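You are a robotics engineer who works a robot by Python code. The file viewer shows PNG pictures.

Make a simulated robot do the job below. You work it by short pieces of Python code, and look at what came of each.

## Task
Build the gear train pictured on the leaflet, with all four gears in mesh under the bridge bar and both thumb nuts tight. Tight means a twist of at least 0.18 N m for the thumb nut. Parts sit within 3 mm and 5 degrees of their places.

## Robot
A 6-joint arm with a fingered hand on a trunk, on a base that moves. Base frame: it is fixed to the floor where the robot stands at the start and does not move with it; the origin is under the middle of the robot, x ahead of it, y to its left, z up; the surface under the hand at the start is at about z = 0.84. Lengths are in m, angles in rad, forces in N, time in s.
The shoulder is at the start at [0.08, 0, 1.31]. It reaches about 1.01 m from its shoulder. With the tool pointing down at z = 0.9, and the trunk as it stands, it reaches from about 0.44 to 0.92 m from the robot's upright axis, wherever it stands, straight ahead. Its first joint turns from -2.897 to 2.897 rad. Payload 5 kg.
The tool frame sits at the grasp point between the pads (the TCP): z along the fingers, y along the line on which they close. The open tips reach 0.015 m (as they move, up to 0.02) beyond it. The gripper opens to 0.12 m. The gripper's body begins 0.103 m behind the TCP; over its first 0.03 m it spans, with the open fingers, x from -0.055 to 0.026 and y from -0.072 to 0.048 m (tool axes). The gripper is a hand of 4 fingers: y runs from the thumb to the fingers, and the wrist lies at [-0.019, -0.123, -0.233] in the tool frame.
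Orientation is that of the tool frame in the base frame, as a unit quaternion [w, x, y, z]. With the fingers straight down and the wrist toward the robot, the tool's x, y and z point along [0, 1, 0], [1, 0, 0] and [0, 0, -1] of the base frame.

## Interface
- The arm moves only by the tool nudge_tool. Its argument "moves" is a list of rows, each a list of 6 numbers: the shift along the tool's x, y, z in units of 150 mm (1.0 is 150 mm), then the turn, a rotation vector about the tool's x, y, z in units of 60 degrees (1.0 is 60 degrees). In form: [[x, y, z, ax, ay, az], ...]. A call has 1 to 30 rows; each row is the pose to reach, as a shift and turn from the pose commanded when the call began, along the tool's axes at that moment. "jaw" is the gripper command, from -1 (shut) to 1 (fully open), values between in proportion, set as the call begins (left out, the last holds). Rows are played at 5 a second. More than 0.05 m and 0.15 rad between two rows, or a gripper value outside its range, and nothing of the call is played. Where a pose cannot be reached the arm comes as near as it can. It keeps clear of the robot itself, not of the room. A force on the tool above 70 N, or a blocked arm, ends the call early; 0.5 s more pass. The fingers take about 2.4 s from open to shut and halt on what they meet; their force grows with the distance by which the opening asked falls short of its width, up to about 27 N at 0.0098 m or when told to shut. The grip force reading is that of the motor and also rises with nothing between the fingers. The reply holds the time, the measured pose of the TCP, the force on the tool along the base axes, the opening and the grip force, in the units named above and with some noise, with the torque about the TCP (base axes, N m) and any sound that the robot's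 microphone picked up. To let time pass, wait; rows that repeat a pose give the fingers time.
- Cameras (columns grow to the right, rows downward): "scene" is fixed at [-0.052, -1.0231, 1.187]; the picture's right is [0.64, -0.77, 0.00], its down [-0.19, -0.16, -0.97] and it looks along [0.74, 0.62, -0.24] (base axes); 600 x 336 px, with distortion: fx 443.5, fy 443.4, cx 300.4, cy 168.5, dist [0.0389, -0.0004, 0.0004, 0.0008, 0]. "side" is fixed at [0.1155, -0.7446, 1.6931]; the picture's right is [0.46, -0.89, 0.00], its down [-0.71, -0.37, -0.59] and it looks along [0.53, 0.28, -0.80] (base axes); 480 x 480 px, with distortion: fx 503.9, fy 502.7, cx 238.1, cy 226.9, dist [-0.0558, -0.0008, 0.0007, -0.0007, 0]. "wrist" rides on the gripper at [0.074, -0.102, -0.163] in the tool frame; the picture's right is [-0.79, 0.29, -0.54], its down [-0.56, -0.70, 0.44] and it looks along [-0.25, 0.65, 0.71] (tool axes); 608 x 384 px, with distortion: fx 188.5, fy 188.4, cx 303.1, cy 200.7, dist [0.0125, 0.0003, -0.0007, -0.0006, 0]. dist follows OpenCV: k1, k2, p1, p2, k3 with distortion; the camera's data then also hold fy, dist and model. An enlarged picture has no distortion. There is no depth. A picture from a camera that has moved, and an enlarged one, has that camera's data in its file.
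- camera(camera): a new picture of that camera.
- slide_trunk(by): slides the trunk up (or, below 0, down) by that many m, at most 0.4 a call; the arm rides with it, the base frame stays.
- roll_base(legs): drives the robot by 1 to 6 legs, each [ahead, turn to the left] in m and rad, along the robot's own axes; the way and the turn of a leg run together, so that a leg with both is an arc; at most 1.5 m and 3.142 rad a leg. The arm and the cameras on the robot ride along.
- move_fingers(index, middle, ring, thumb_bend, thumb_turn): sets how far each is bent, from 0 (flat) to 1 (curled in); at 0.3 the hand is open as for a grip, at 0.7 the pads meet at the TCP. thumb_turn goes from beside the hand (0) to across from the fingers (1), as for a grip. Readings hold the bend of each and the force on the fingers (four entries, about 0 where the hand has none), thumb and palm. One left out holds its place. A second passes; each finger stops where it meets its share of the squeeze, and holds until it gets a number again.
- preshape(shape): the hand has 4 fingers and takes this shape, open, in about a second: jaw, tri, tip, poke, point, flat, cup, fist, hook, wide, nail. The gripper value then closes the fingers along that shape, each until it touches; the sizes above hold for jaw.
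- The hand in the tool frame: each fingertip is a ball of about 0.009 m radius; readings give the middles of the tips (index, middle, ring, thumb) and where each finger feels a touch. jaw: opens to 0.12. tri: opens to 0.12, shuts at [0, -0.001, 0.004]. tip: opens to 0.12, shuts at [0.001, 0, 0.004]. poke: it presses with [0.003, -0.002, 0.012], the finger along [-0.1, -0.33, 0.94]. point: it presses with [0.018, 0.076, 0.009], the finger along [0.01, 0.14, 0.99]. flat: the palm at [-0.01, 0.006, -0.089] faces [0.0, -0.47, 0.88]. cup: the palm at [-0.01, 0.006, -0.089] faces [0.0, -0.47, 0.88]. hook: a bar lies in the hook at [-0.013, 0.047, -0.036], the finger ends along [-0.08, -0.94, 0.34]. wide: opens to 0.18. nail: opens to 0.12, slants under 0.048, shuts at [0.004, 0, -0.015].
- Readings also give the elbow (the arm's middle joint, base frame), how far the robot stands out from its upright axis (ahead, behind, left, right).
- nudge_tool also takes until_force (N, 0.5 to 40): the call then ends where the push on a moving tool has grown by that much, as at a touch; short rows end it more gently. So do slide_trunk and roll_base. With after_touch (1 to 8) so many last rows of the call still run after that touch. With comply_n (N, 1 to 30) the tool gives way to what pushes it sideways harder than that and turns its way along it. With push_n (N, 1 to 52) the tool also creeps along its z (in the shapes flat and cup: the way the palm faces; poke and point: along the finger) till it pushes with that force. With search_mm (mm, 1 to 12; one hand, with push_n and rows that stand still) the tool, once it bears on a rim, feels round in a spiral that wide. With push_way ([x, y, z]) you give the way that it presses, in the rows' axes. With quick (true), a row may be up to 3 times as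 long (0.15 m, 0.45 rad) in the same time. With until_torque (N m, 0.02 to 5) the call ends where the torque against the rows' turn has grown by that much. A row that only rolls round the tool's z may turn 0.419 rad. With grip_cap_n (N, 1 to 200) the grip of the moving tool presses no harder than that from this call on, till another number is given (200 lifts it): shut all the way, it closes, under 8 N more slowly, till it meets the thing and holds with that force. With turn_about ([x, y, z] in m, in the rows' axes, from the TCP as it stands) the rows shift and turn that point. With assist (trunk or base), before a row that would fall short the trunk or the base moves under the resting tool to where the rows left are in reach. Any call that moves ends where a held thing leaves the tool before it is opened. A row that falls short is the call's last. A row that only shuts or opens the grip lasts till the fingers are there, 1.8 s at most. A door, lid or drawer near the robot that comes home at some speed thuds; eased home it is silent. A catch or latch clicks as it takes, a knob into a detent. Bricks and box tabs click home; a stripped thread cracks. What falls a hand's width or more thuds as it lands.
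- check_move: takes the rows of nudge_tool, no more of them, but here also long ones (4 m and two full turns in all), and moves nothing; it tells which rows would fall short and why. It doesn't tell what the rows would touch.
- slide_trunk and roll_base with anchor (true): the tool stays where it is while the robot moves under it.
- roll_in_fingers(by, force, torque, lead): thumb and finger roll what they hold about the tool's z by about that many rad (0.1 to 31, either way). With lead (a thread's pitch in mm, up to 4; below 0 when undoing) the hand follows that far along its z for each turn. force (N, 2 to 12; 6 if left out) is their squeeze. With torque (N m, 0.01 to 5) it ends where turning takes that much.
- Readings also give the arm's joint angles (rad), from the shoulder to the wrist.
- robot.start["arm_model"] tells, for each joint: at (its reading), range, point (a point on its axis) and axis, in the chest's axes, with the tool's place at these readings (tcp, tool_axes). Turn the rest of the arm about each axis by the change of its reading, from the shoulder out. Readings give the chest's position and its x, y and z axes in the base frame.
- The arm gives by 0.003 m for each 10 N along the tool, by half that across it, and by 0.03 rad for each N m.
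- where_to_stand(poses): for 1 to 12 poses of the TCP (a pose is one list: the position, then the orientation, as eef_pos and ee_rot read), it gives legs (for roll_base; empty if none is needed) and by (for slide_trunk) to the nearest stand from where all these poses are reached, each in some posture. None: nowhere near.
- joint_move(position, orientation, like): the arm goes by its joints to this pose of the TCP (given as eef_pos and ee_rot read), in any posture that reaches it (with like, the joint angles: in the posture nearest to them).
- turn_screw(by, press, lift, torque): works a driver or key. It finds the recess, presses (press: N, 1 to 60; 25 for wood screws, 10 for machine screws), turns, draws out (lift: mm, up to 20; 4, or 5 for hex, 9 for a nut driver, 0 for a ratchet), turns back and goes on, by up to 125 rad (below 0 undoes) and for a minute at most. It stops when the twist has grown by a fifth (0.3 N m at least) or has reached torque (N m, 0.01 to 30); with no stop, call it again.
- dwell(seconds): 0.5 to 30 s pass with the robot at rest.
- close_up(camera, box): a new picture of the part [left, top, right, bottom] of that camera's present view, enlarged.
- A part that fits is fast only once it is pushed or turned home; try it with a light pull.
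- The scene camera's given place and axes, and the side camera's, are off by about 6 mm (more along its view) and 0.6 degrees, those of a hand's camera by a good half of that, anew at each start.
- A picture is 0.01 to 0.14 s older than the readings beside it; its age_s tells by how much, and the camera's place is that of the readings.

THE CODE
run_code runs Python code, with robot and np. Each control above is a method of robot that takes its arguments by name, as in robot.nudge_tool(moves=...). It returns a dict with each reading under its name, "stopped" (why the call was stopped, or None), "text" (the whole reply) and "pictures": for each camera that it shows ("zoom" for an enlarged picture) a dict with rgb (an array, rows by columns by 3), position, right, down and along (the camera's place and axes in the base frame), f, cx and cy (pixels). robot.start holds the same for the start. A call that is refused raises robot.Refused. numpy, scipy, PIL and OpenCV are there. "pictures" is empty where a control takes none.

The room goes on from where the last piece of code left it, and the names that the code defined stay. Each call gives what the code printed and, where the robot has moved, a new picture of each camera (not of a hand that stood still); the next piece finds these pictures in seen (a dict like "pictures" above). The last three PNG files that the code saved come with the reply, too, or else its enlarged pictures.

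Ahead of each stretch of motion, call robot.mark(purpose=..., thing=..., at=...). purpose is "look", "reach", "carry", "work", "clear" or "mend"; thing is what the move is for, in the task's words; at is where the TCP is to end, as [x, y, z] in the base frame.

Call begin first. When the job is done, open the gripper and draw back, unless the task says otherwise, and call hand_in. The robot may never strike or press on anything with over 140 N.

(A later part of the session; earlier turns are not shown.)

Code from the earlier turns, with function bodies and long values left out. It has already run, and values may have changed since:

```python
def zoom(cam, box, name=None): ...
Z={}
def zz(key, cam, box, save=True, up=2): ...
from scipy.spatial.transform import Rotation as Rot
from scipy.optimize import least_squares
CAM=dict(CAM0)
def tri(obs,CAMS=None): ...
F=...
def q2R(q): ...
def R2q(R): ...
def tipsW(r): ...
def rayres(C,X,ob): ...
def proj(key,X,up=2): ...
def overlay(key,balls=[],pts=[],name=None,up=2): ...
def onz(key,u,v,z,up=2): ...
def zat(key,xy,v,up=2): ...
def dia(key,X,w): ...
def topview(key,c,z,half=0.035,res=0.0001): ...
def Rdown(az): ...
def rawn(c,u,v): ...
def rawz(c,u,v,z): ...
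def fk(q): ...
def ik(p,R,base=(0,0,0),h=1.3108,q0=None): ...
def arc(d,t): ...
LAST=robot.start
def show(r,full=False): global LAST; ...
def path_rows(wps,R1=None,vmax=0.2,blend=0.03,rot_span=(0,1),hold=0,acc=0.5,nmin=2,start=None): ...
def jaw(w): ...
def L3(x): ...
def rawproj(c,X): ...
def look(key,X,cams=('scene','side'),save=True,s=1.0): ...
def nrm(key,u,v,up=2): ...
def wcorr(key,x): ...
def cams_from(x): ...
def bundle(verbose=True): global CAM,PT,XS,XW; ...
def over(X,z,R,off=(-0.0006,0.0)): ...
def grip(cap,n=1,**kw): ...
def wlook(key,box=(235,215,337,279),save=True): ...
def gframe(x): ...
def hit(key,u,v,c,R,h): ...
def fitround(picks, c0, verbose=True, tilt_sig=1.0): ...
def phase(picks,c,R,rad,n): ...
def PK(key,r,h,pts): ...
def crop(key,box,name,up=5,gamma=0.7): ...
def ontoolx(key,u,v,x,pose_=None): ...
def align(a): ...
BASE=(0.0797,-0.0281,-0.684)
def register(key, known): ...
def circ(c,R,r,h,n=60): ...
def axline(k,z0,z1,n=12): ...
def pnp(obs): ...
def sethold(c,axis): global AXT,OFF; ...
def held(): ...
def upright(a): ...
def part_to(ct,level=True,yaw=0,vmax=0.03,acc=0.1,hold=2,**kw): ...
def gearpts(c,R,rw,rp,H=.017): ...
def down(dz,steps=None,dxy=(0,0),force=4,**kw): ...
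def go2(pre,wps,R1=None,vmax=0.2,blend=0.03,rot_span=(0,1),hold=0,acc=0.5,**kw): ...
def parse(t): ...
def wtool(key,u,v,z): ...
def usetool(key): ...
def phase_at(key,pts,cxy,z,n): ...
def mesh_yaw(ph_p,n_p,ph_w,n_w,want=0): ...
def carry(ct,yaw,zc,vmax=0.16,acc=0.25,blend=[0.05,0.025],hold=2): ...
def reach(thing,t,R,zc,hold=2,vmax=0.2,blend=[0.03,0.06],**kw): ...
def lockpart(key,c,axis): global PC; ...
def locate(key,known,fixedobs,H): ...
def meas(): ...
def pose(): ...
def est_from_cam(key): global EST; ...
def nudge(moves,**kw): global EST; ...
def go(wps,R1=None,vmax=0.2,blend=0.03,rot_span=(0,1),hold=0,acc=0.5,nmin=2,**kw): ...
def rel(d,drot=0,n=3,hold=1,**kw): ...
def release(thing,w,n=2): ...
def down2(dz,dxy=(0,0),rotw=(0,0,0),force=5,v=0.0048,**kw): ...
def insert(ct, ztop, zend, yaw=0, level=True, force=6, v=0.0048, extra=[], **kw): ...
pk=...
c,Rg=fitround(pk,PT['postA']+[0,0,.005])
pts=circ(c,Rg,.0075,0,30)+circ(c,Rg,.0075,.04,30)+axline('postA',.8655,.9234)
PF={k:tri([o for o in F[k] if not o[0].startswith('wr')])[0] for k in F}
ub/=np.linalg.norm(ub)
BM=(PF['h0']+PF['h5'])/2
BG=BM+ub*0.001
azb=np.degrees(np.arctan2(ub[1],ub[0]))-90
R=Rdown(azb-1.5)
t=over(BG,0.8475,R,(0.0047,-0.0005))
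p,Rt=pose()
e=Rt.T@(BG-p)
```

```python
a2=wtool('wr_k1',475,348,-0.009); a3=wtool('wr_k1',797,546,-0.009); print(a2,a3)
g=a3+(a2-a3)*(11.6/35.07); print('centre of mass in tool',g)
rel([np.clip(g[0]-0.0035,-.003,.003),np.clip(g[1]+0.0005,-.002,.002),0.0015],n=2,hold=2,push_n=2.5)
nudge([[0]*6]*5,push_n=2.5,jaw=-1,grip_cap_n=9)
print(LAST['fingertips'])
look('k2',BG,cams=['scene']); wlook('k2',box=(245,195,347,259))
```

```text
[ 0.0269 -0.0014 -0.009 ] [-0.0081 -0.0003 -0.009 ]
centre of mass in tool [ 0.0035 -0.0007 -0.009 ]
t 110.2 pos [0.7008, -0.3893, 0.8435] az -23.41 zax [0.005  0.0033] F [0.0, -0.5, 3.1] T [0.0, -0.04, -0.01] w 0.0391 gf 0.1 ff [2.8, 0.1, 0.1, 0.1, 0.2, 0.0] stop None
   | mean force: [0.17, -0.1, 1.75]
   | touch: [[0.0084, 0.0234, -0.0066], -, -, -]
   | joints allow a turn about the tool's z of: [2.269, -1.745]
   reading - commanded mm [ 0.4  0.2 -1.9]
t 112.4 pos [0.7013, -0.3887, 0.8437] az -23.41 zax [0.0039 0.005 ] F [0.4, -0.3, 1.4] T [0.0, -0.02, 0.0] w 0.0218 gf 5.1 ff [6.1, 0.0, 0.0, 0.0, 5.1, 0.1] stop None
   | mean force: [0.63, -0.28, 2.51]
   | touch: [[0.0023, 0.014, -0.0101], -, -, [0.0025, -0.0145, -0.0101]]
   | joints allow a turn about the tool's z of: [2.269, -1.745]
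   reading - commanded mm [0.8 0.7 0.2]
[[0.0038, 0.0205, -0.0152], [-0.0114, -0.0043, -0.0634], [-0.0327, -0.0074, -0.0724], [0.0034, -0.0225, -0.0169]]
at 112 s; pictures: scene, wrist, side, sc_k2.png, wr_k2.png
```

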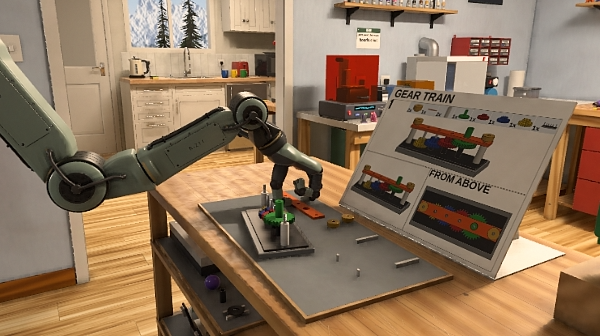

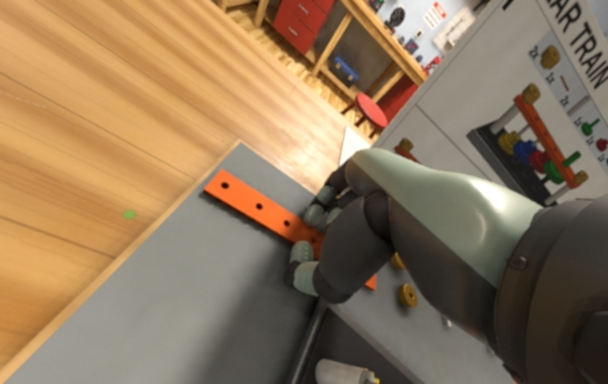

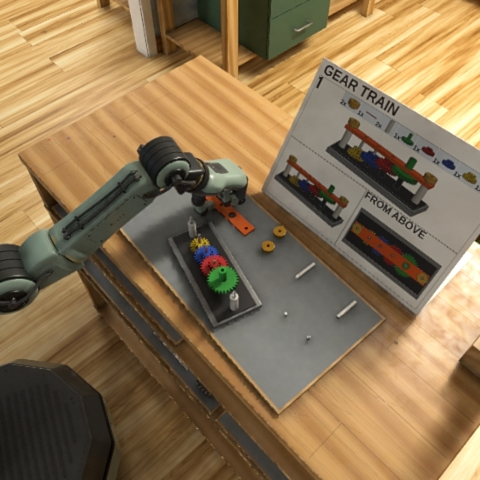

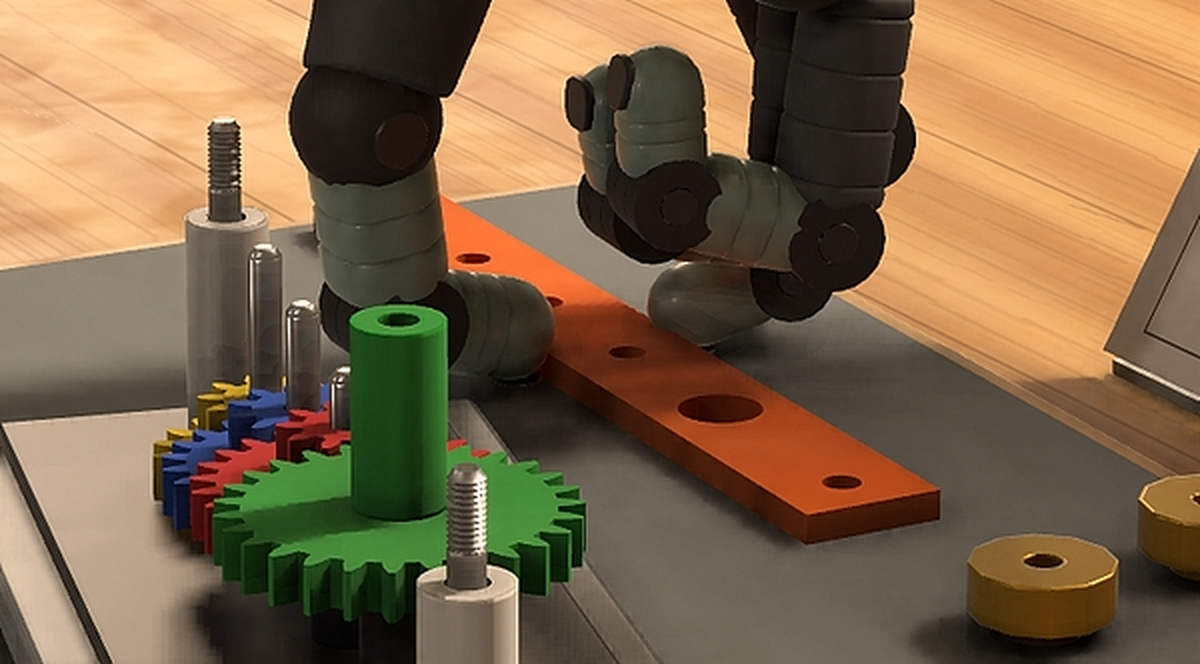

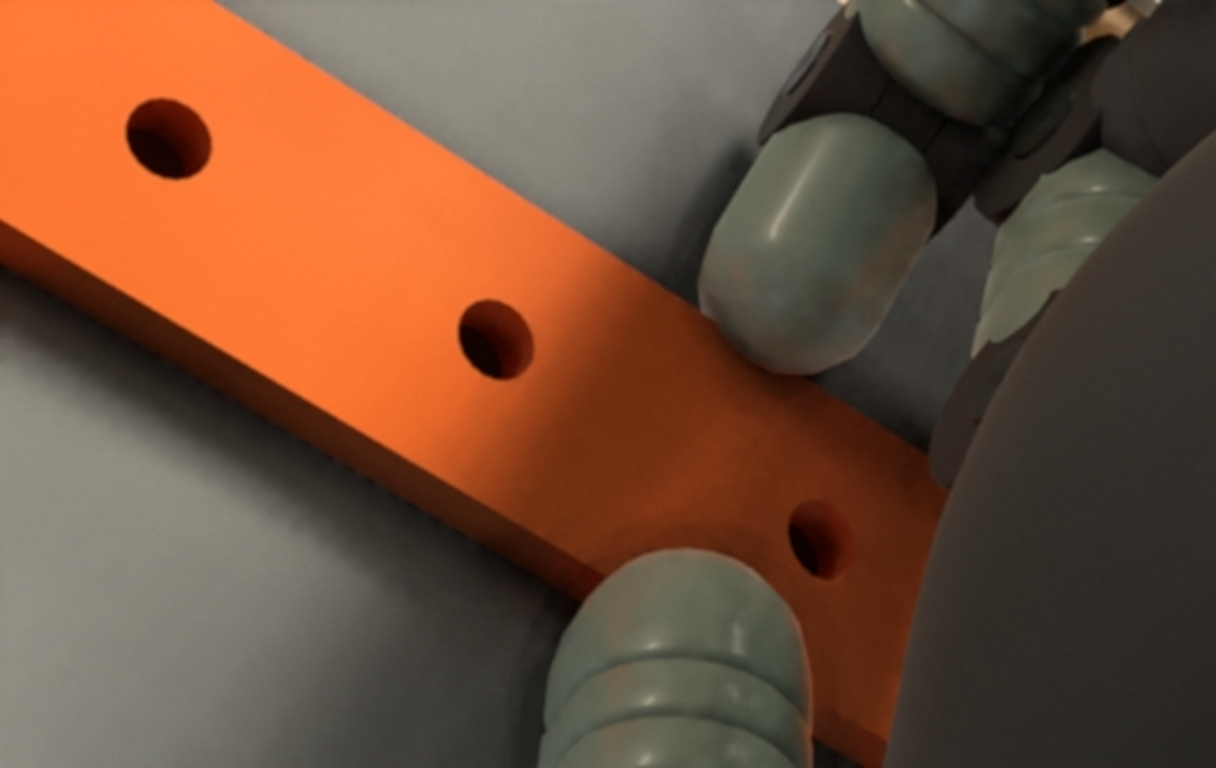

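```python
robot.mark(purpose='carry',thing='bridge bar',at=L3([0.541,-0.466,0.901]))
rel([0,0,-0.022],n=5,hold=0)
print(LAST['fingertips'])
look('k3',BG+[0,0,.018],cams=['scene']); wlook('k3',box=(200,165,322,242)); look('k3',BG+[-0.01,-0.03,.02],cams=['side'])
```

```text
t 113.7 pos [0.7019, -0.3901, 0.8638] az -23.41 zax [0.0033 0.0022] F [0.5, -0.2, 0.5] T [0.02, 0.02, 0.02] w 0.0198 gf 8.8 ff [8.3, 0.0, 0.0, 0.0, 8.6, 0.1] stop None
   | touch: [[-0.0013, 0.0119, -0.0061], -, -, [-0.0013, -0.0158, -0.0063]]
   | joints allow a turn about the tool's z of: [1.92, -1.92]
   reading - commanded mm [ 1.2 -0.8 -1.9]
[[0.0041, 0.0187, -0.0144], [-0.0109, -0.0029, -0.0697], [-0.0329, -0.0043, -0.0766], [0.0033, -0.0224, -0.0167]]
at 114 s; pictures: scene, wrist, side, sc_k3.png, wr_k3.png, sd_k3.png
```

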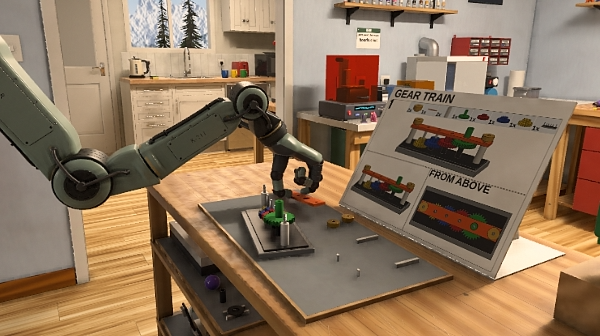

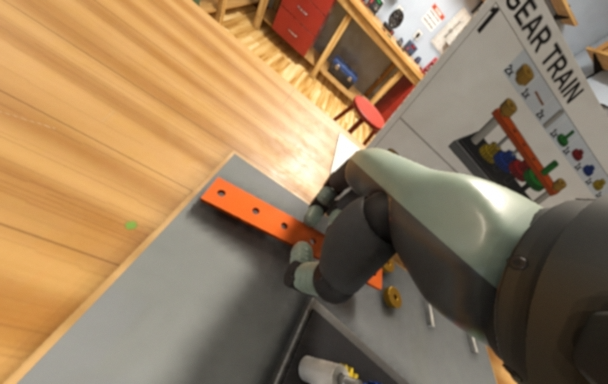

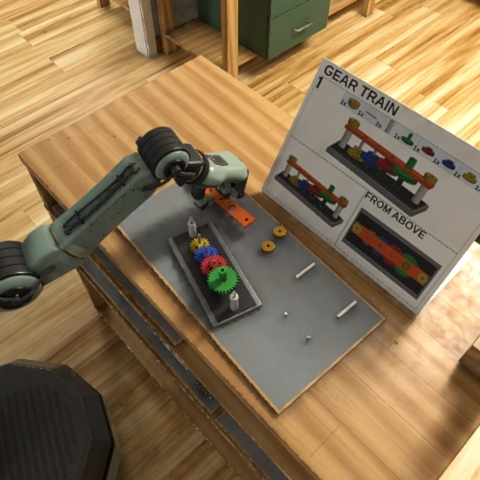

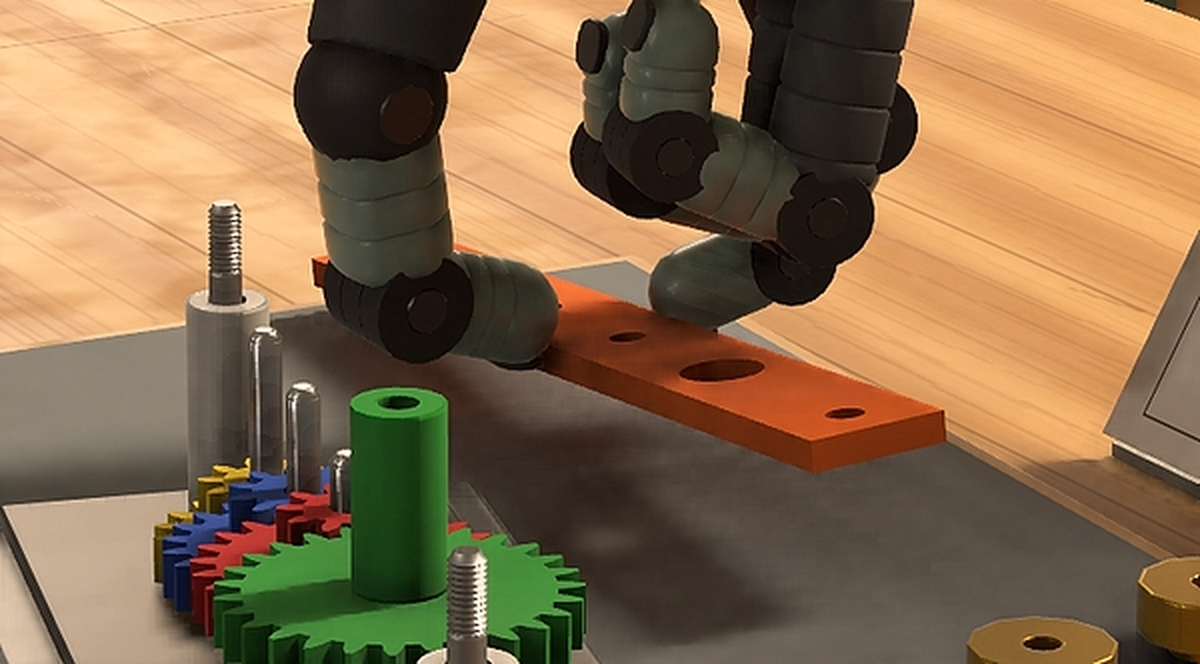

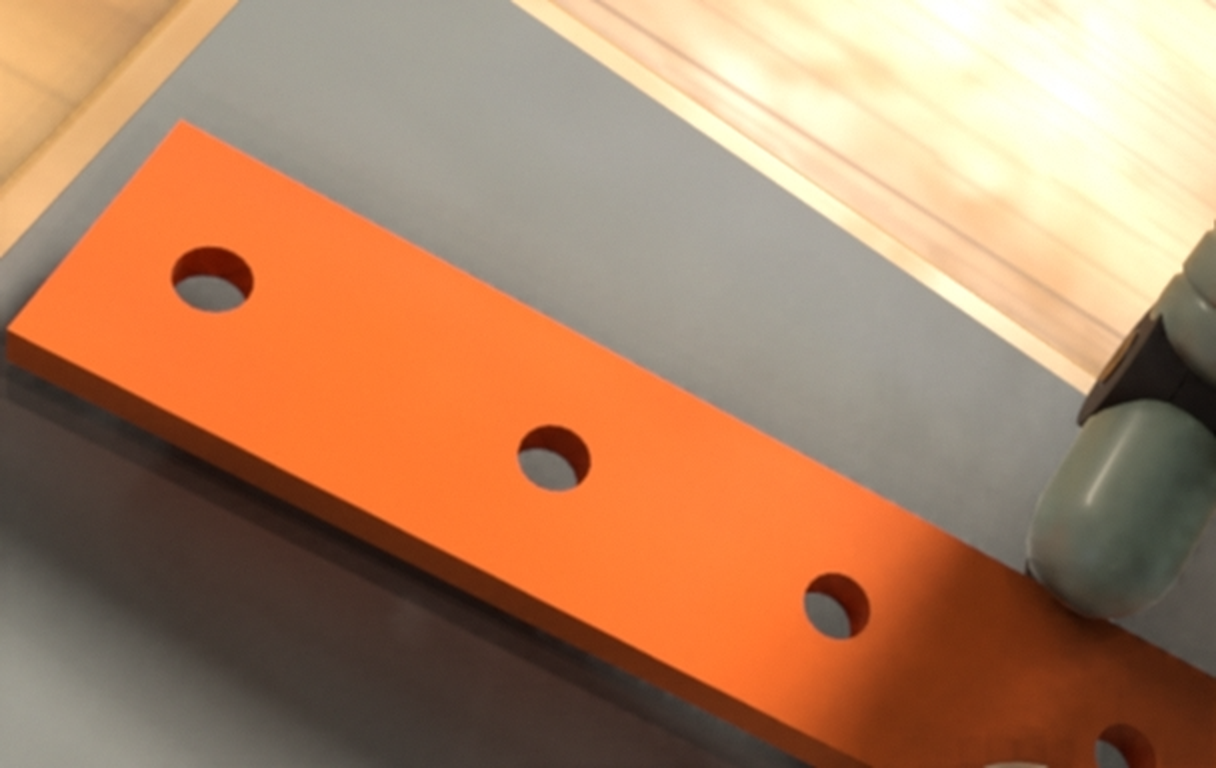

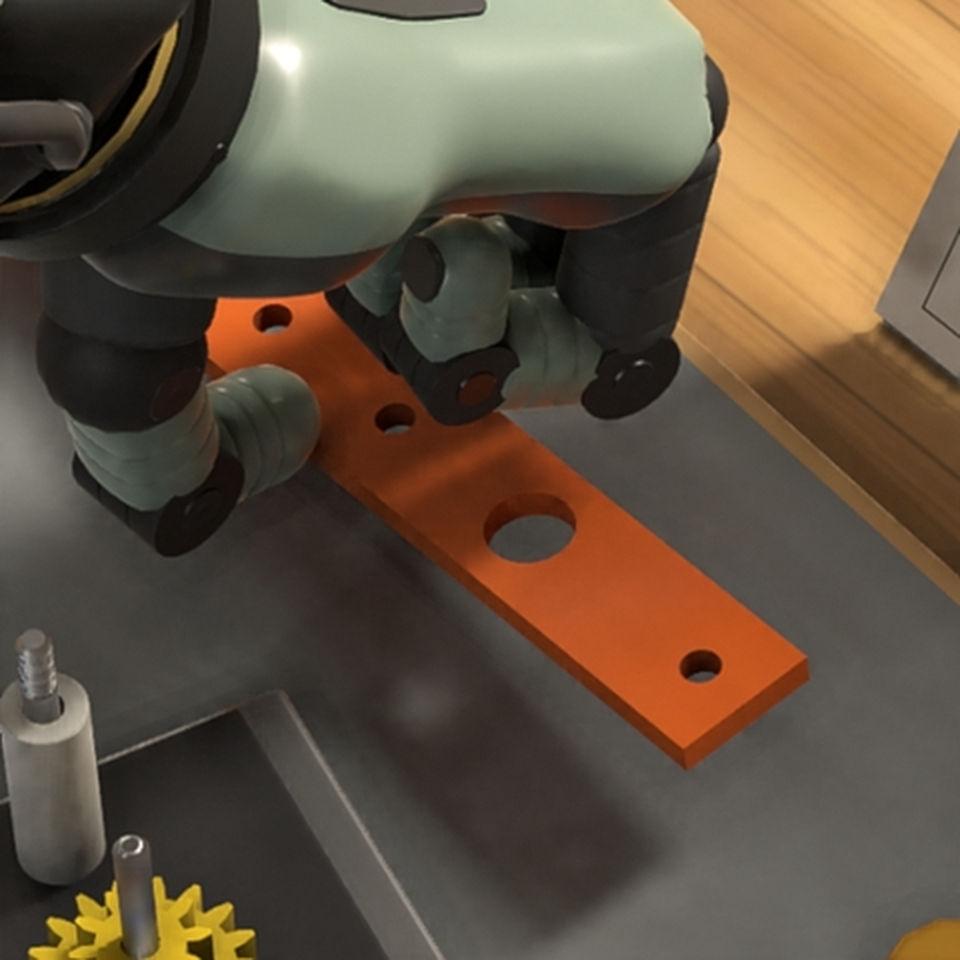

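```python
ul=np.array([-ub[1],ub[0],0])
BARM={k:np.array([(PF[k]-BM)@ub,(PF[k]-BM)@ul,0]) for k in ['h0','h1','h2','h3','h4','h5','bc0','bc1','bc2','bc3']}
for k in BARM:
    if k[0]=='h': BARM[k][1]=0
for k in ['bc0','bc1','bc2','bc3']: BARM[k+'b']=BARM[k]+[0,0,-0.0058]
print({k:np.round(v*1000,1) for k,v in BARM.items()})
def fitbar(obs,c0,az0):
    R0b=Rot.from_euler('z',az0,degrees=True).as_matrix()
    wk=sorted({o[1] for o in obs if o[1].startswith('wr')})
    def res(x):
        R=R0b@Rot.from_rotvec(x[3:6]).as_matrix(); C=dict(CAM)
        for k in wk: C[k]=(CAM[k][0]+x[6:9],CAM[k][1])
        return np.r_[np.concatenate([rayres(C,x[:3]+R@BARM[m],nrm(k,u,v)) for m,k,u,v in obs])*1000,x[6:9]*300]
    s=least_squares(res,np.r_[c0,np.zeros(6)],x_scale=[.001]*3+[.01]*3+[.001]*3); R=R0b@Rot.from_rotvec(s.x[3:6]).as_matrix()
    print('bar centre',s.x[:3],'az %.2f pitch(h0 up) %.2f roll %.2f'%(np.degrees(np.arctan2(R[1,0],R[0,0])),np.degrees(np.arcsin(R[2,0])),np.degrees(np.arcsin(R[2,1]))),'rms %.2f'%np.sqrt(np.mean(s.fun[:-3]**2)),'wshift',s.x[6:9]*1000)
    return s.x[:3],R
usetool('wr_k3')
obs=[('h3','sc_k3',627,337),('h4','sc_k3',722,370),('h5','sc_k3',845,413),('bc2','sc_k3',943,411),('bc3','sc_k3',810,442),('bc3b','sc_k3',814,472),('bc0','sc_k3',311,258),
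('h2','sd_k3',272,318),('h3','sd_k3',394,418),('h4','sd_k3',530,527),('h5','sd_k3',701,666),('bc2','sd_k3',807,657),('bc3','sd_k3',684,750),
('h0','wr_k3',212,279),('h1','wr_k3',554,458),('h2','wr_k3',837,606),('bc1','wr_k3',182,120),('bc0','wr_k3',7,327)]
cb,Rb=fitbar(obs,BG+[0,0,.02],68.3)
print('low end bottom',cb+Rb@BARM['bc0b'],cb+Rb@BARM['bc1b'])
p,Rt=pose(); print('in tool',Rt.T@(cb-p)); print(Rt.T@Rb)
```

```text
{'h0': array([92.3,  0. ,  0. ]), 'h1': array([56.3,  0. ,  0. ]), 'h2': array([24.5,  0. ,  0. ]), 'h3': array([-10.4,   0. ,   0. ]), 'h4': array([-47.4,   0. ,   0. ]), 'h5': array([-92.3,   0. ,   0. ]), 'bc0': array([103. ,  14.4,   0. ]), 'bc1': array([103.3, -14. ,   0. ]), 'bc2': array([-104. ,  -13.7,    0. ]), 'bc3': array([-103.7,   13.9,    0. ]), 'bc0b': array([103. ,  14.4,  -5.8]), 'bc1b': array([103.3, -14. ,  -5.8]), 'bc2b': array([-104. ,  -13.7,   -5.8]), 'bc3b': array([-103.7,   13.9,   -5.8])}
bar centre [ 0.7007 -0.3863  0.8747] az 68.74 pitch(h0 up) -5.90 roll -2.74 rms 0.17 wshift [ 0.745   0.0415 -0.8561]
low end bottom [ 0.7245 -0.2864  0.8577] [ 0.751  -0.2962  0.859 ]
in tool [ 0.0028 -0.0015 -0.0098]
[[ 0.9936 -0.0421  0.1047]
 [-0.037  -0.9981 -0.0501]
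 [ 0.1066  0.0459 -0.9932]]
at 114 s; pictures: none, as the robot has not moved
```

```python
def setbar(cb,Rb):
    global BOFF,BR
    p,Rt=pose(); BOFF=Rt.T@(cb-p); BR=Rt.T@Rb
def barnow():
    p,Rt=pose(); return p+Rt@BOFF,Rt@BR
setbar(cb,Rb)
ur=PF['postA']-PF['postB']; ur[2]=0; ur/=np.linalg.norm(ur); AZR=np.degrees(np.arctan2(ur[1],ur[0])); RROW=Rot.from_euler('z',AZR,degrees=True).as_matrix()
RC=(PF['postA']+PF['postB'])/2; print(RC,AZR,[np.round(RROW.T@(PF[k]-RC)*1000,1) for k in ['postA','ax1','ax2','ax3','ax4','postB']])
R1=RROW@BR.T; tgt=np.r_[RC[:2],0.9415]-R1@BOFF
p,Rt=pose(); print(ik(tgt,R1,BASE)[:2])
go([[p[0],p[1],0.948],[tgt[0],tgt[1],0.948],tgt],R1,blend=[0.03,0.014],rot_span=(0.02,0.75),hold=2,acc=0.15,vmax=0.11)
print(LAST['fingertips'],barnow())
look('k4',np.r_[RC[:2],0.925],cams=['scene']); wlook('k4',box=(200,165,322,242)); look('k4',np.r_[PT['ax4'][:2],0.93]+[0.005,0.007,0],cams=['side'])
```

```text
[ 0.5425 -0.4626  0.9234] 55.11444720467002 [array([92.4, -0. ,  0. ]), array([ 56.2,   0.1, -12.2]), array([ 24.5,   0.1, -12.5]), array([-10.4,  -0. , -12.5]), array([-47.4,  -0. , -12.7]), array([-92.4,  -0. ,  -0. ])]
(array([ 0.2085,  0.3908,  0.    ,  1.9831,  0.2262, -1.8016, -0.0922]), np.float64(2.1324525186868136e-14))
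t 117.4 pos [0.5436, -0.4649, 0.9302] az -36.75 zax [0.017  0.1179] F [-0.4, 0.3, -1.2] T [0.0, -0.02, 0.01] w 0.0198 gf 8.9 ff [8.2, 0.1, 0.0, 0.0, 8.4, 0.0] stop None
   | mean force: [0.11, 0.36, -0.28]
   | touch: [[-0.0015, 0.0121, -0.0069], -, -, [-0.0017, -0.0153, -0.0059]]
   | joints allow a turn about the tool's z of: [1.047, -1.047]
   reading - commanded mm [ 1.3 -0.3 -1.2]
[[0.0041, 0.0187, -0.0144], [-0.0109, -0.0029, -0.0697], [-0.0329, -0.0043, -0.0766], [0.0026, -0.0219, -0.0161]] (array([ 0.5429, -0.4627,  0.941 ]), array([[ 0.5705, -0.8213,  0.0023],
       [ 0.8213,  0.5704, -0.0016],
       [-0.    ,  0.0028,  1.    ]]))
at 117 s; pictures: scene, wrist, side, sc_k4.png, wr_k4.png, sd_k4.png
```

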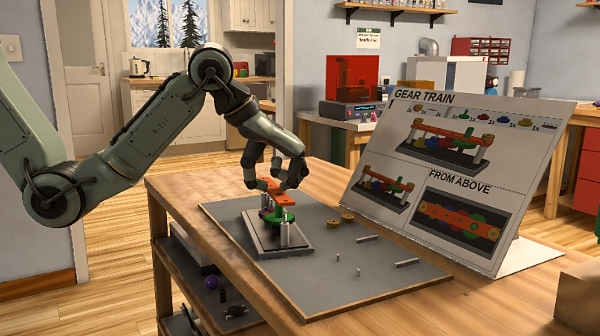

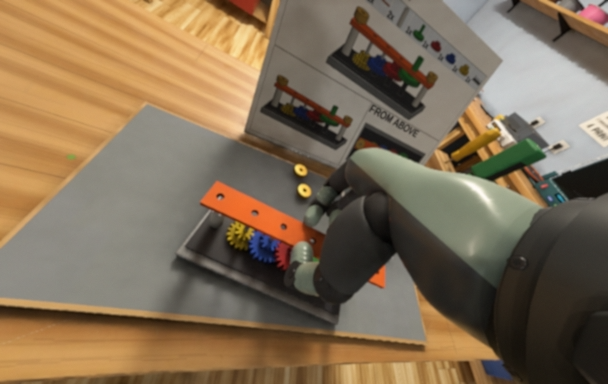

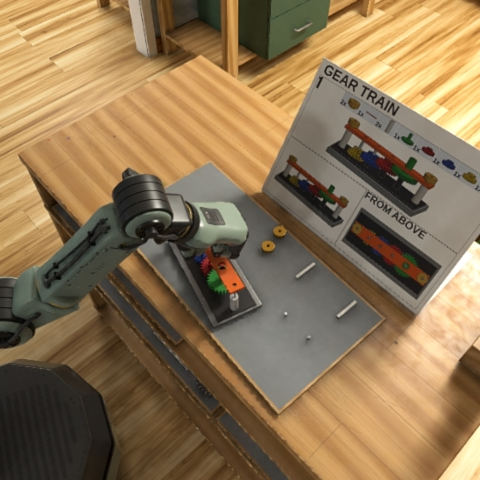

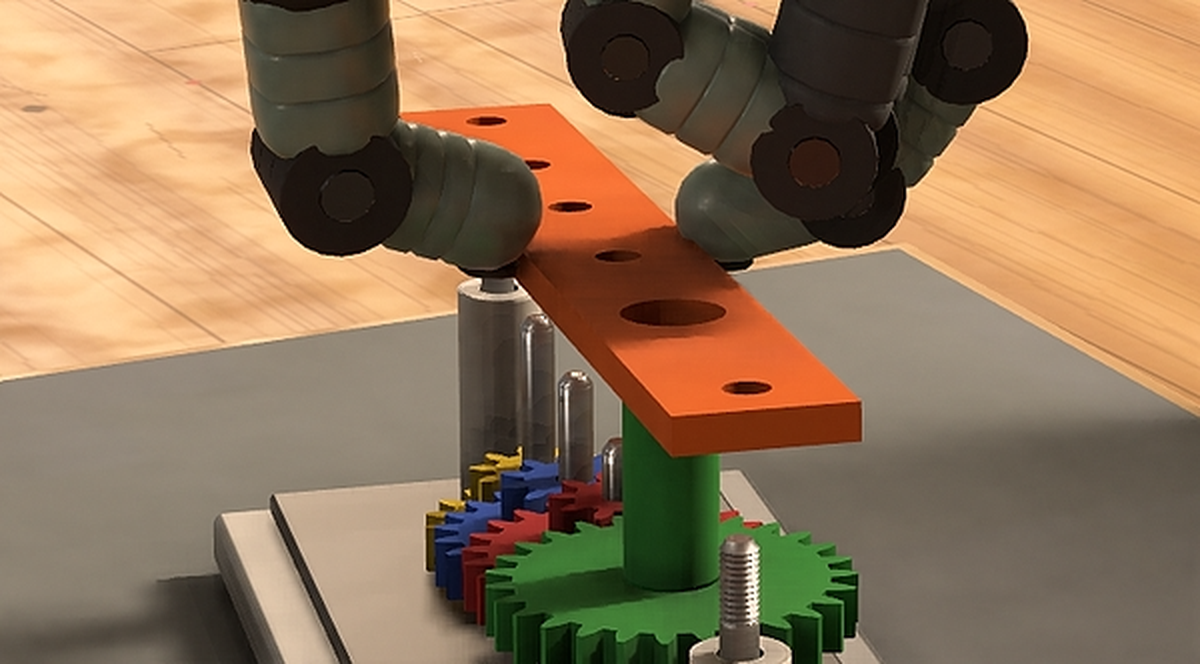

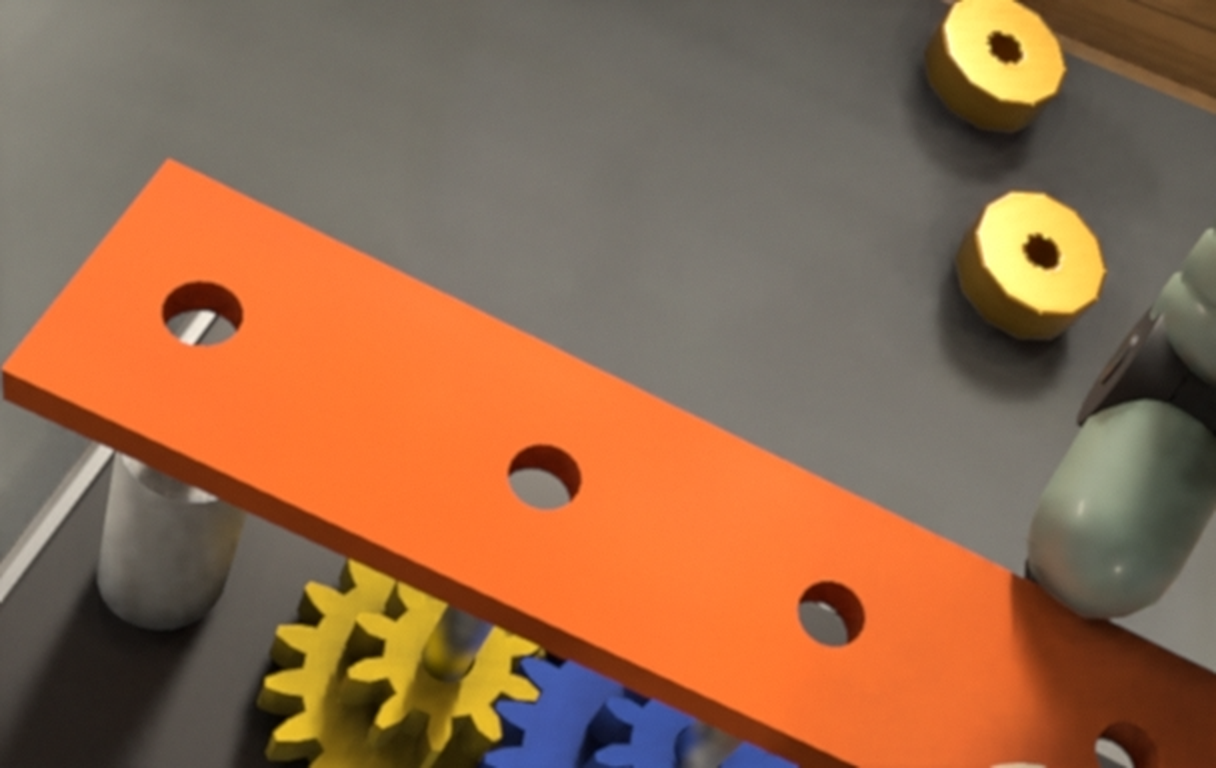

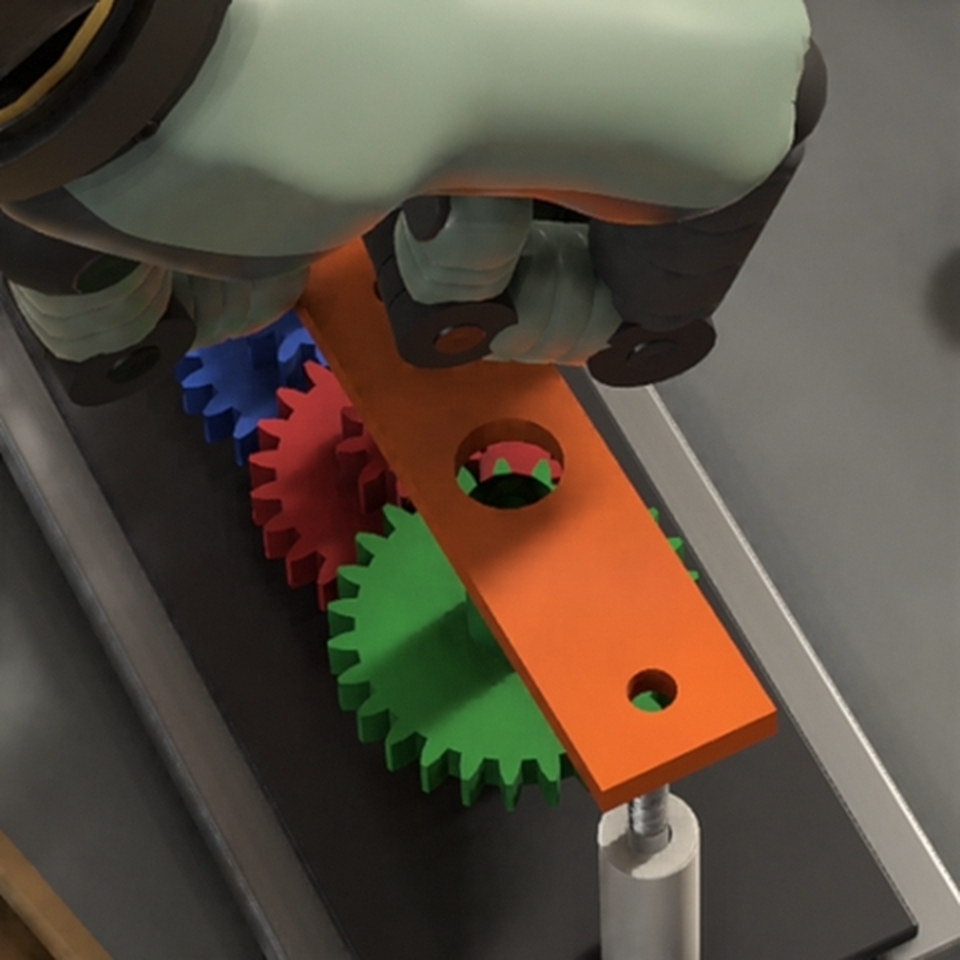

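```python
HUB,e=tri([nrm('sc_k3',399,402),nrm('sd_s1b',581,563)]); print('hub',RROW.T@(HUB-RC)*1000,HUB,e)
register('wr_k4',[(PT['nut1'],(1041,251)),(PT['nut2'],(1005,47))])
obs=[('h0','sc_k4',486,120.5),('h2','sc_k4',570,206),('h3','sc_k4',618,256),('h4','sc_k4',673,312),('h5','sc_k4',746,387.5),('bc2','sc_k4',861,401),('bc3','sc_k4',668,417),('bc3b','sc_k4',669,457),('bc1','sc_k4',549,103),
('h4','sd_k4',510,463.5),('h5','sd_k4',652,690),('bc2','sd_k4',776,712),('bc3','sd_k4',603,791),
('h0','wr_k4',202,314),('h1','wr_k4',544,476),('h2','wr_k4',831,613),('bc1','wr_k4',169,158),('bc0','wr_k4',3,369)]
cb,Rb=fitbar(obs,np.r_[RC[:2],0.94],AZR)
def barerr(cb,Rb):
    for h,X in [('h0',PF['postA']),('h4',HUB),('h5',PF['postB'])]:
        print(h,'along, across, above (mm)',np.round(RROW.T@(cb+Rb@(BARM[h]+[0,0,-.0058])-X)*1000,2))
barerr(cb,Rb); p,Rt=pose(); print('in tool',Rt.T@(cb-p),BOFF); print(Rt.T@Rb)
```

```text
hub [-47.7008   0.0183   8.1743] [ 0.5152 -0.5017  0.9315] 0.00014602037535561157
reg [-0.4886  0.2933 -0.1399] [ 0.13  0.08 -0.14 -0.06]
bar centre [ 0.5429 -0.4619  0.9412] az 56.03 pitch(h0 up) -2.91 roll 0.51 rms 0.16 wshift [ 0.1006 -0.0565  0.1063]
h0 along, across, above (mm) [0.17 1.63 7.4 ]
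h4 along, across, above (mm) [ 0.81 -0.62  6.33]
h5 along, across, above (mm) [ 0.71 -1.32 16.79]
in tool [ 0.0034 -0.002  -0.0099] [ 0.0028 -0.0015 -0.0098]
[[ 0.9863 -0.0551  0.1554]
 [-0.0484 -0.9977 -0.0466]
 [ 0.1576  0.0385 -0.9868]]
at 117 s; pictures: none, as the robot has not moved
```

```python
setbar(cb,Rb)
def bar_to(z4,pitch=0,n=4,hold=1,**kw):
    # put hole h4's underside over the hub at height z4
    Rd=RROW@Rot.from_euler('y',-pitch,degrees=True).as_matrix(); R1=Rd@BR.T
    cbn=np.r_[(HUB[:2]+PF['ax4'][:2])/2,z4]-Rd@(BARM['h4']+[0,0,-.0058])
    return go([cbn-R1@BOFF],R1,vmax=0.02,acc=0.08,hold=hold,nmin=n,**kw)
bar_to(0.9335,pitch=0)
look('k5',np.r_[RC[:2],0.925],cams=['scene']); wlook('k5',box=(200,165,322,242)); look('k5',np.r_[PT['ax4'][:2],0.93]+[0.005,0.007,0],cams=['side'])
```

```text
t 118.5 pos [0.5421, -0.4655, 0.9298] az -37.64 zax [0.061  0.1519] F [0.1, -0.9, -1.1] T [-0.01, -0.01, -0.01] w 0.0198 gf 9.2 ff [8.2, 0.0, 0.0, 0.1, 8.4, 0.0] stop None
   | touch: [[-0.0018, 0.0119, -0.0078], -, -, [-0.0014, -0.0147, -0.0063]]
   | joints allow a turn about the tool's z of: [0.873, -1.047]
   reading - commanded mm [-0.4 -0.4  0.9]
at 119 s; pictures: scene, wrist, side, sc_k5.png, wr_k5.png, sd_k5.png
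```

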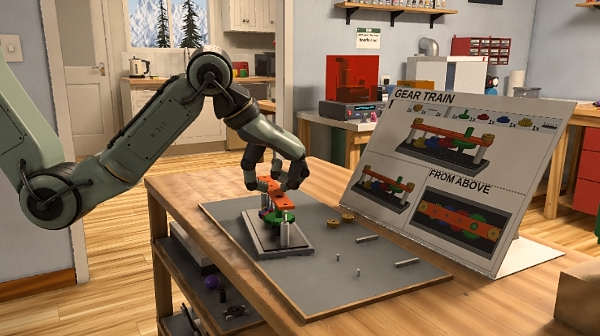

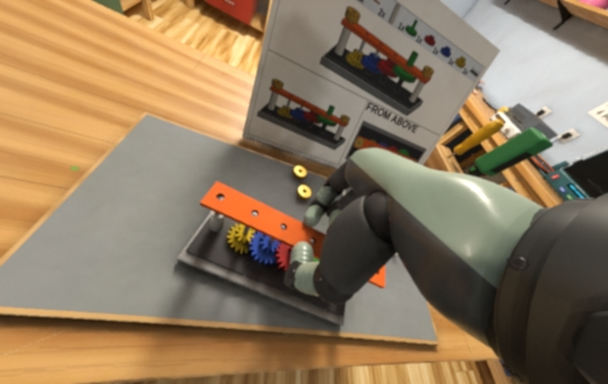

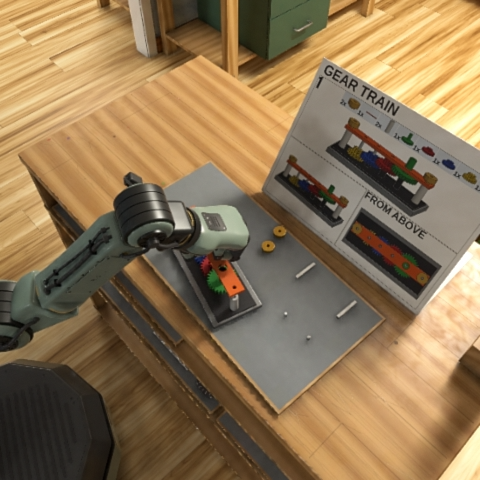

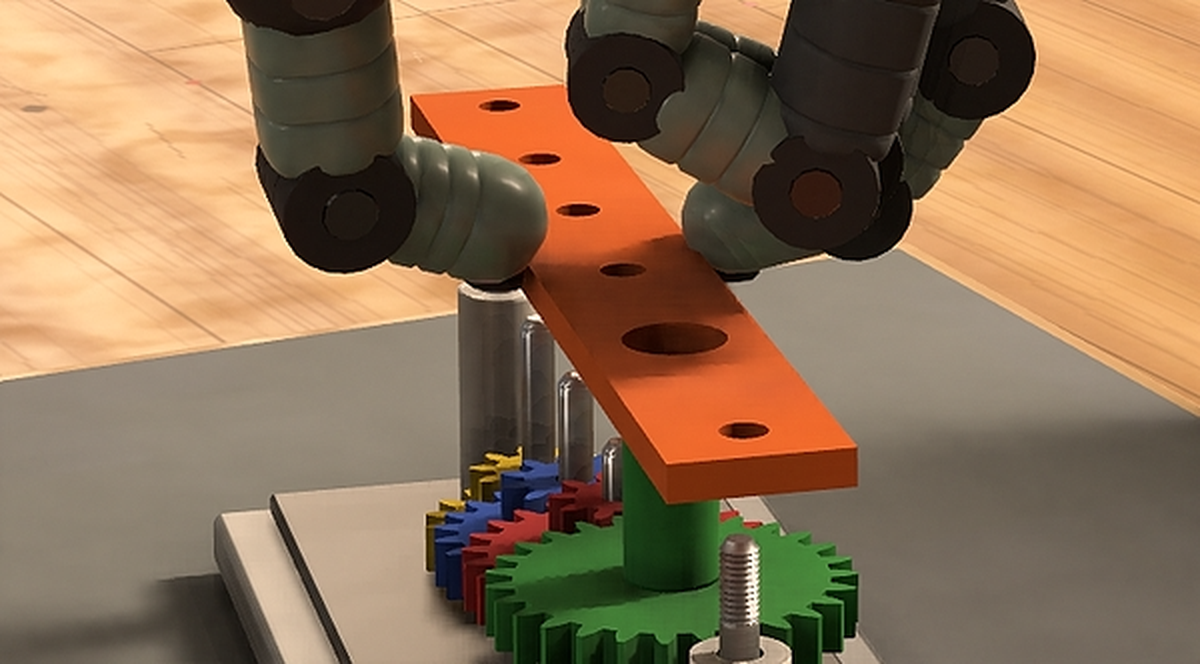

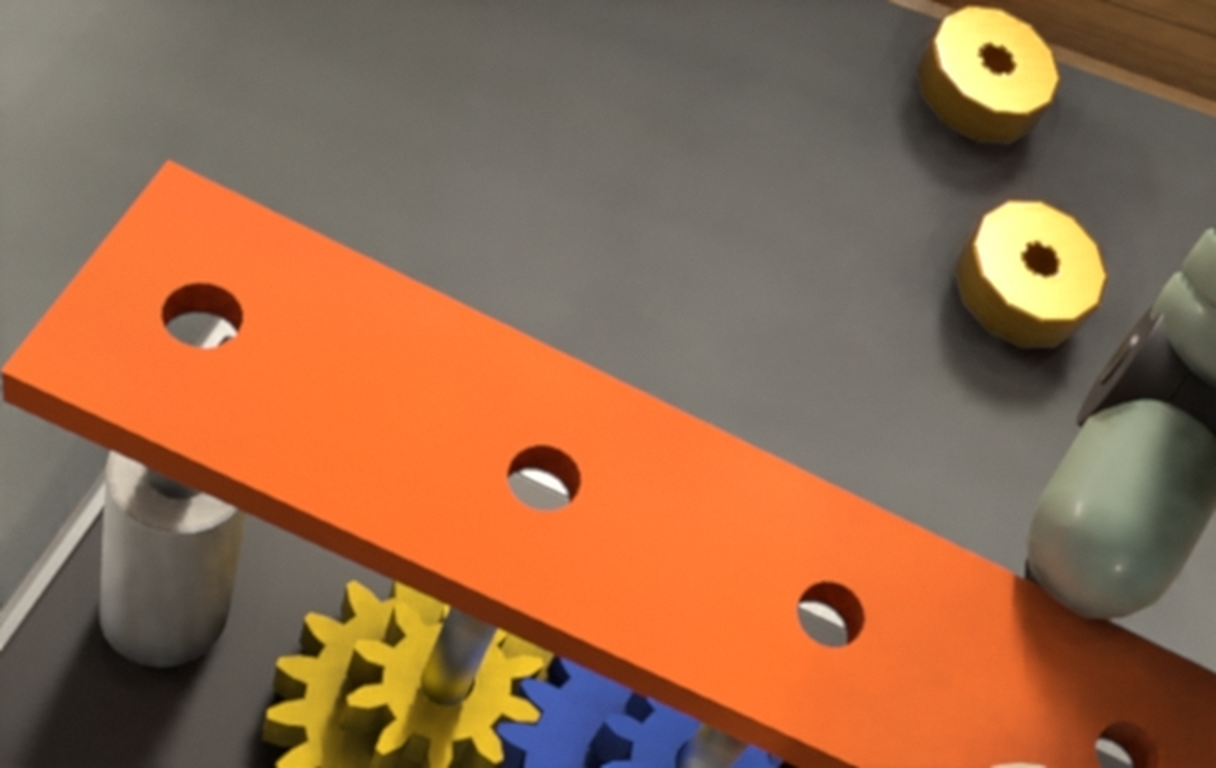

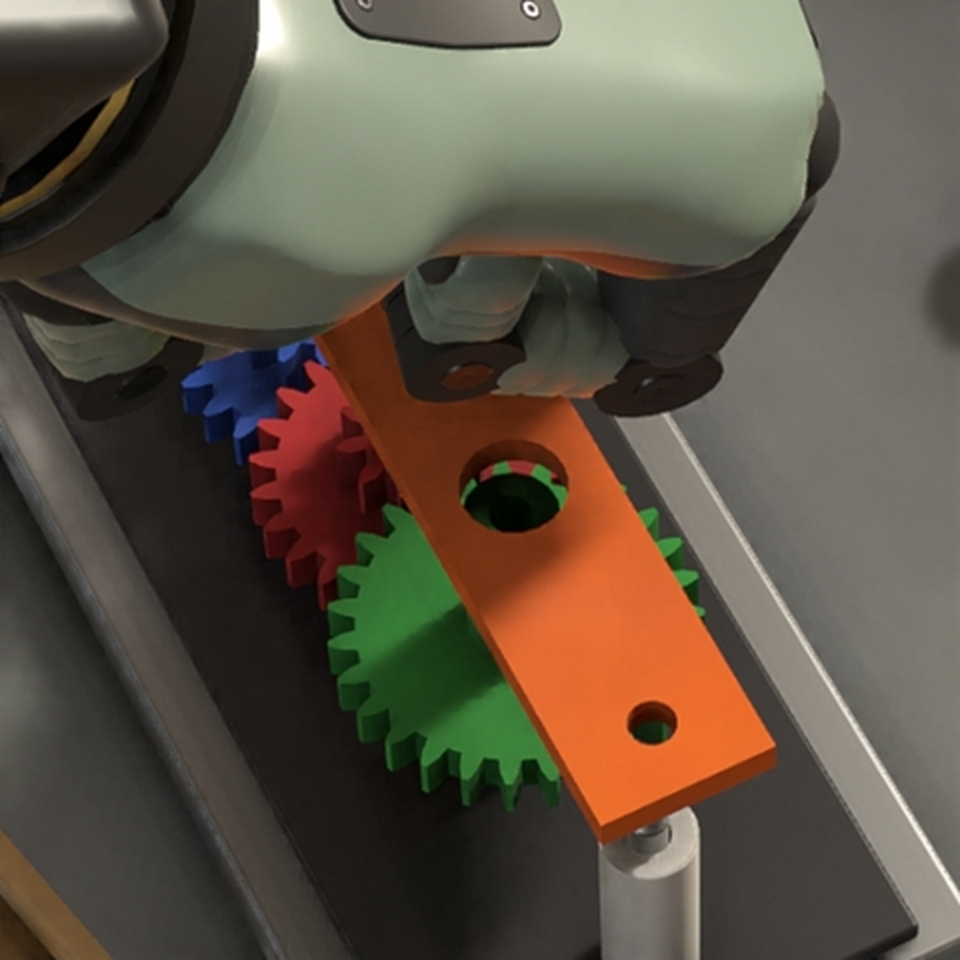

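```python
register('wr_k5',[(PT['nut1'],(1040,259)),(PT['nut2'],(997,59))])
obs=[('h0','sc_k5',499,105.5),('h1','sc_k5',539,159),('h2','sc_k5',578,210),('h3','sc_k5',622,270),('h4','sc_k5',675,339),('h5','sc_k5',744,430),('bc2','sc_k5',857,445),('bc3','sc_k5',666,464),('bc3b','sc_k5',667,504),('bc0','sc_k5',411,96),
('h4','sd_k5',514,485.5),('h5','sd_k5',652,723),('bc2','sd_k5',775,746),('bc3','sd_k5',601,827),
('h0','wr_k5',202,316),('h1','wr_k5',543,477),('h2','wr_k5',830,614),('bc1','wr_k5',169,160),('bc0','wr_k5',3,372)]
cb,Rb=fitbar(obs,np.r_[RC[:2],0.94],AZR); barerr(cb,Rb)
```

```text
reg [-1.0395 -0.5546 -0.0862] [ 0.13  0.05 -0.11 -0.02]
bar centre [ 0.5424 -0.4637  0.9399] az 55.08 pitch(h0 up) -0.18 roll -0.89 rms 0.14 wshift [ 0.5387 -0.2325 -0.0558]
h0 along, across, above (mm) [-1.11 -0.71 10.44]
h4 along, across, above (mm) [-0.67 -0.64  2.73]
h5 along, across, above (mm) [-0.83 -0.59 11.06]
at 119 s; pictures: none, as the robot has not moved
```

```python
setbar(cb,Rb); sethold(cb,Rb[:,2])
def barmask(key):
    a=Z[key]['rgb'].astype(int); m=(a[...,0]>120)&(a[...,0]>1.6*a[...,1])&(a[...,0]>2.5*a[...,2]); m[:,400:]=False
    v,u=np.nonzero(m); return np.array([u.mean(),v.mean()])*2
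m0=barmask('wr_k5')
d=RROW@np.array([0.00075,0.00065,0]); p,Rt=pose()
rows=[list(Rt.T@(d*f+[0,0,-s])/0.15)+[0,0,0] for f,s in [(0.6,0.0002),(1,0.0006),(1,0.0015),(1,0.003),(1,0.005),(1,0.0075)]]
r=nudge(rows,until_force=3.5)
wlook('k6',box=(200,165,322,242)); dm=barmask('wr_k6')-m0; print('bar moved in hand (px)',dm)
look('k6',np.r_[RC[:2],0.92],cams=['scene']); look('k6',np.r_[PT['ax4'][:2],0.93]+[0.005,0.007,0],cams=['side'])
```

```text
t 120.5 pos [0.5418, -0.4644, 0.9254] az -37.64 zax [0.0592 0.1511] F [-0.1, 1.0, -0.5] T [-0.02, 0.03, 0.0] w 0.0197 gf 8.9 ff [8.6, 0.0, 0.0, 0.0, 8.6, 0.0] stop stopped in row 6: the force on the tool changed by as much as was asked; the commanded pose now lies on the row's line, as far along as the tool got
   | touch: [[-0.0011, 0.0122, -0.0062], -, -, [-0.0013, -0.0169, -0.0061]]
   | joints allow a turn about the tool's z of: [1.047, -1.047]
   | stopped in row 6: the force on the tool changed by as much as was asked; the commanded pose now lies on the row's line, as far along as the tool got
   reading - commanded mm [-0.5 -0.2  3.7]
bar moved in hand (px) [15.3332 -7.8891]
at 120 s; pictures: scene, wrist, side, wr_k6.png, sc_k6.png, sd_k6.png
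```

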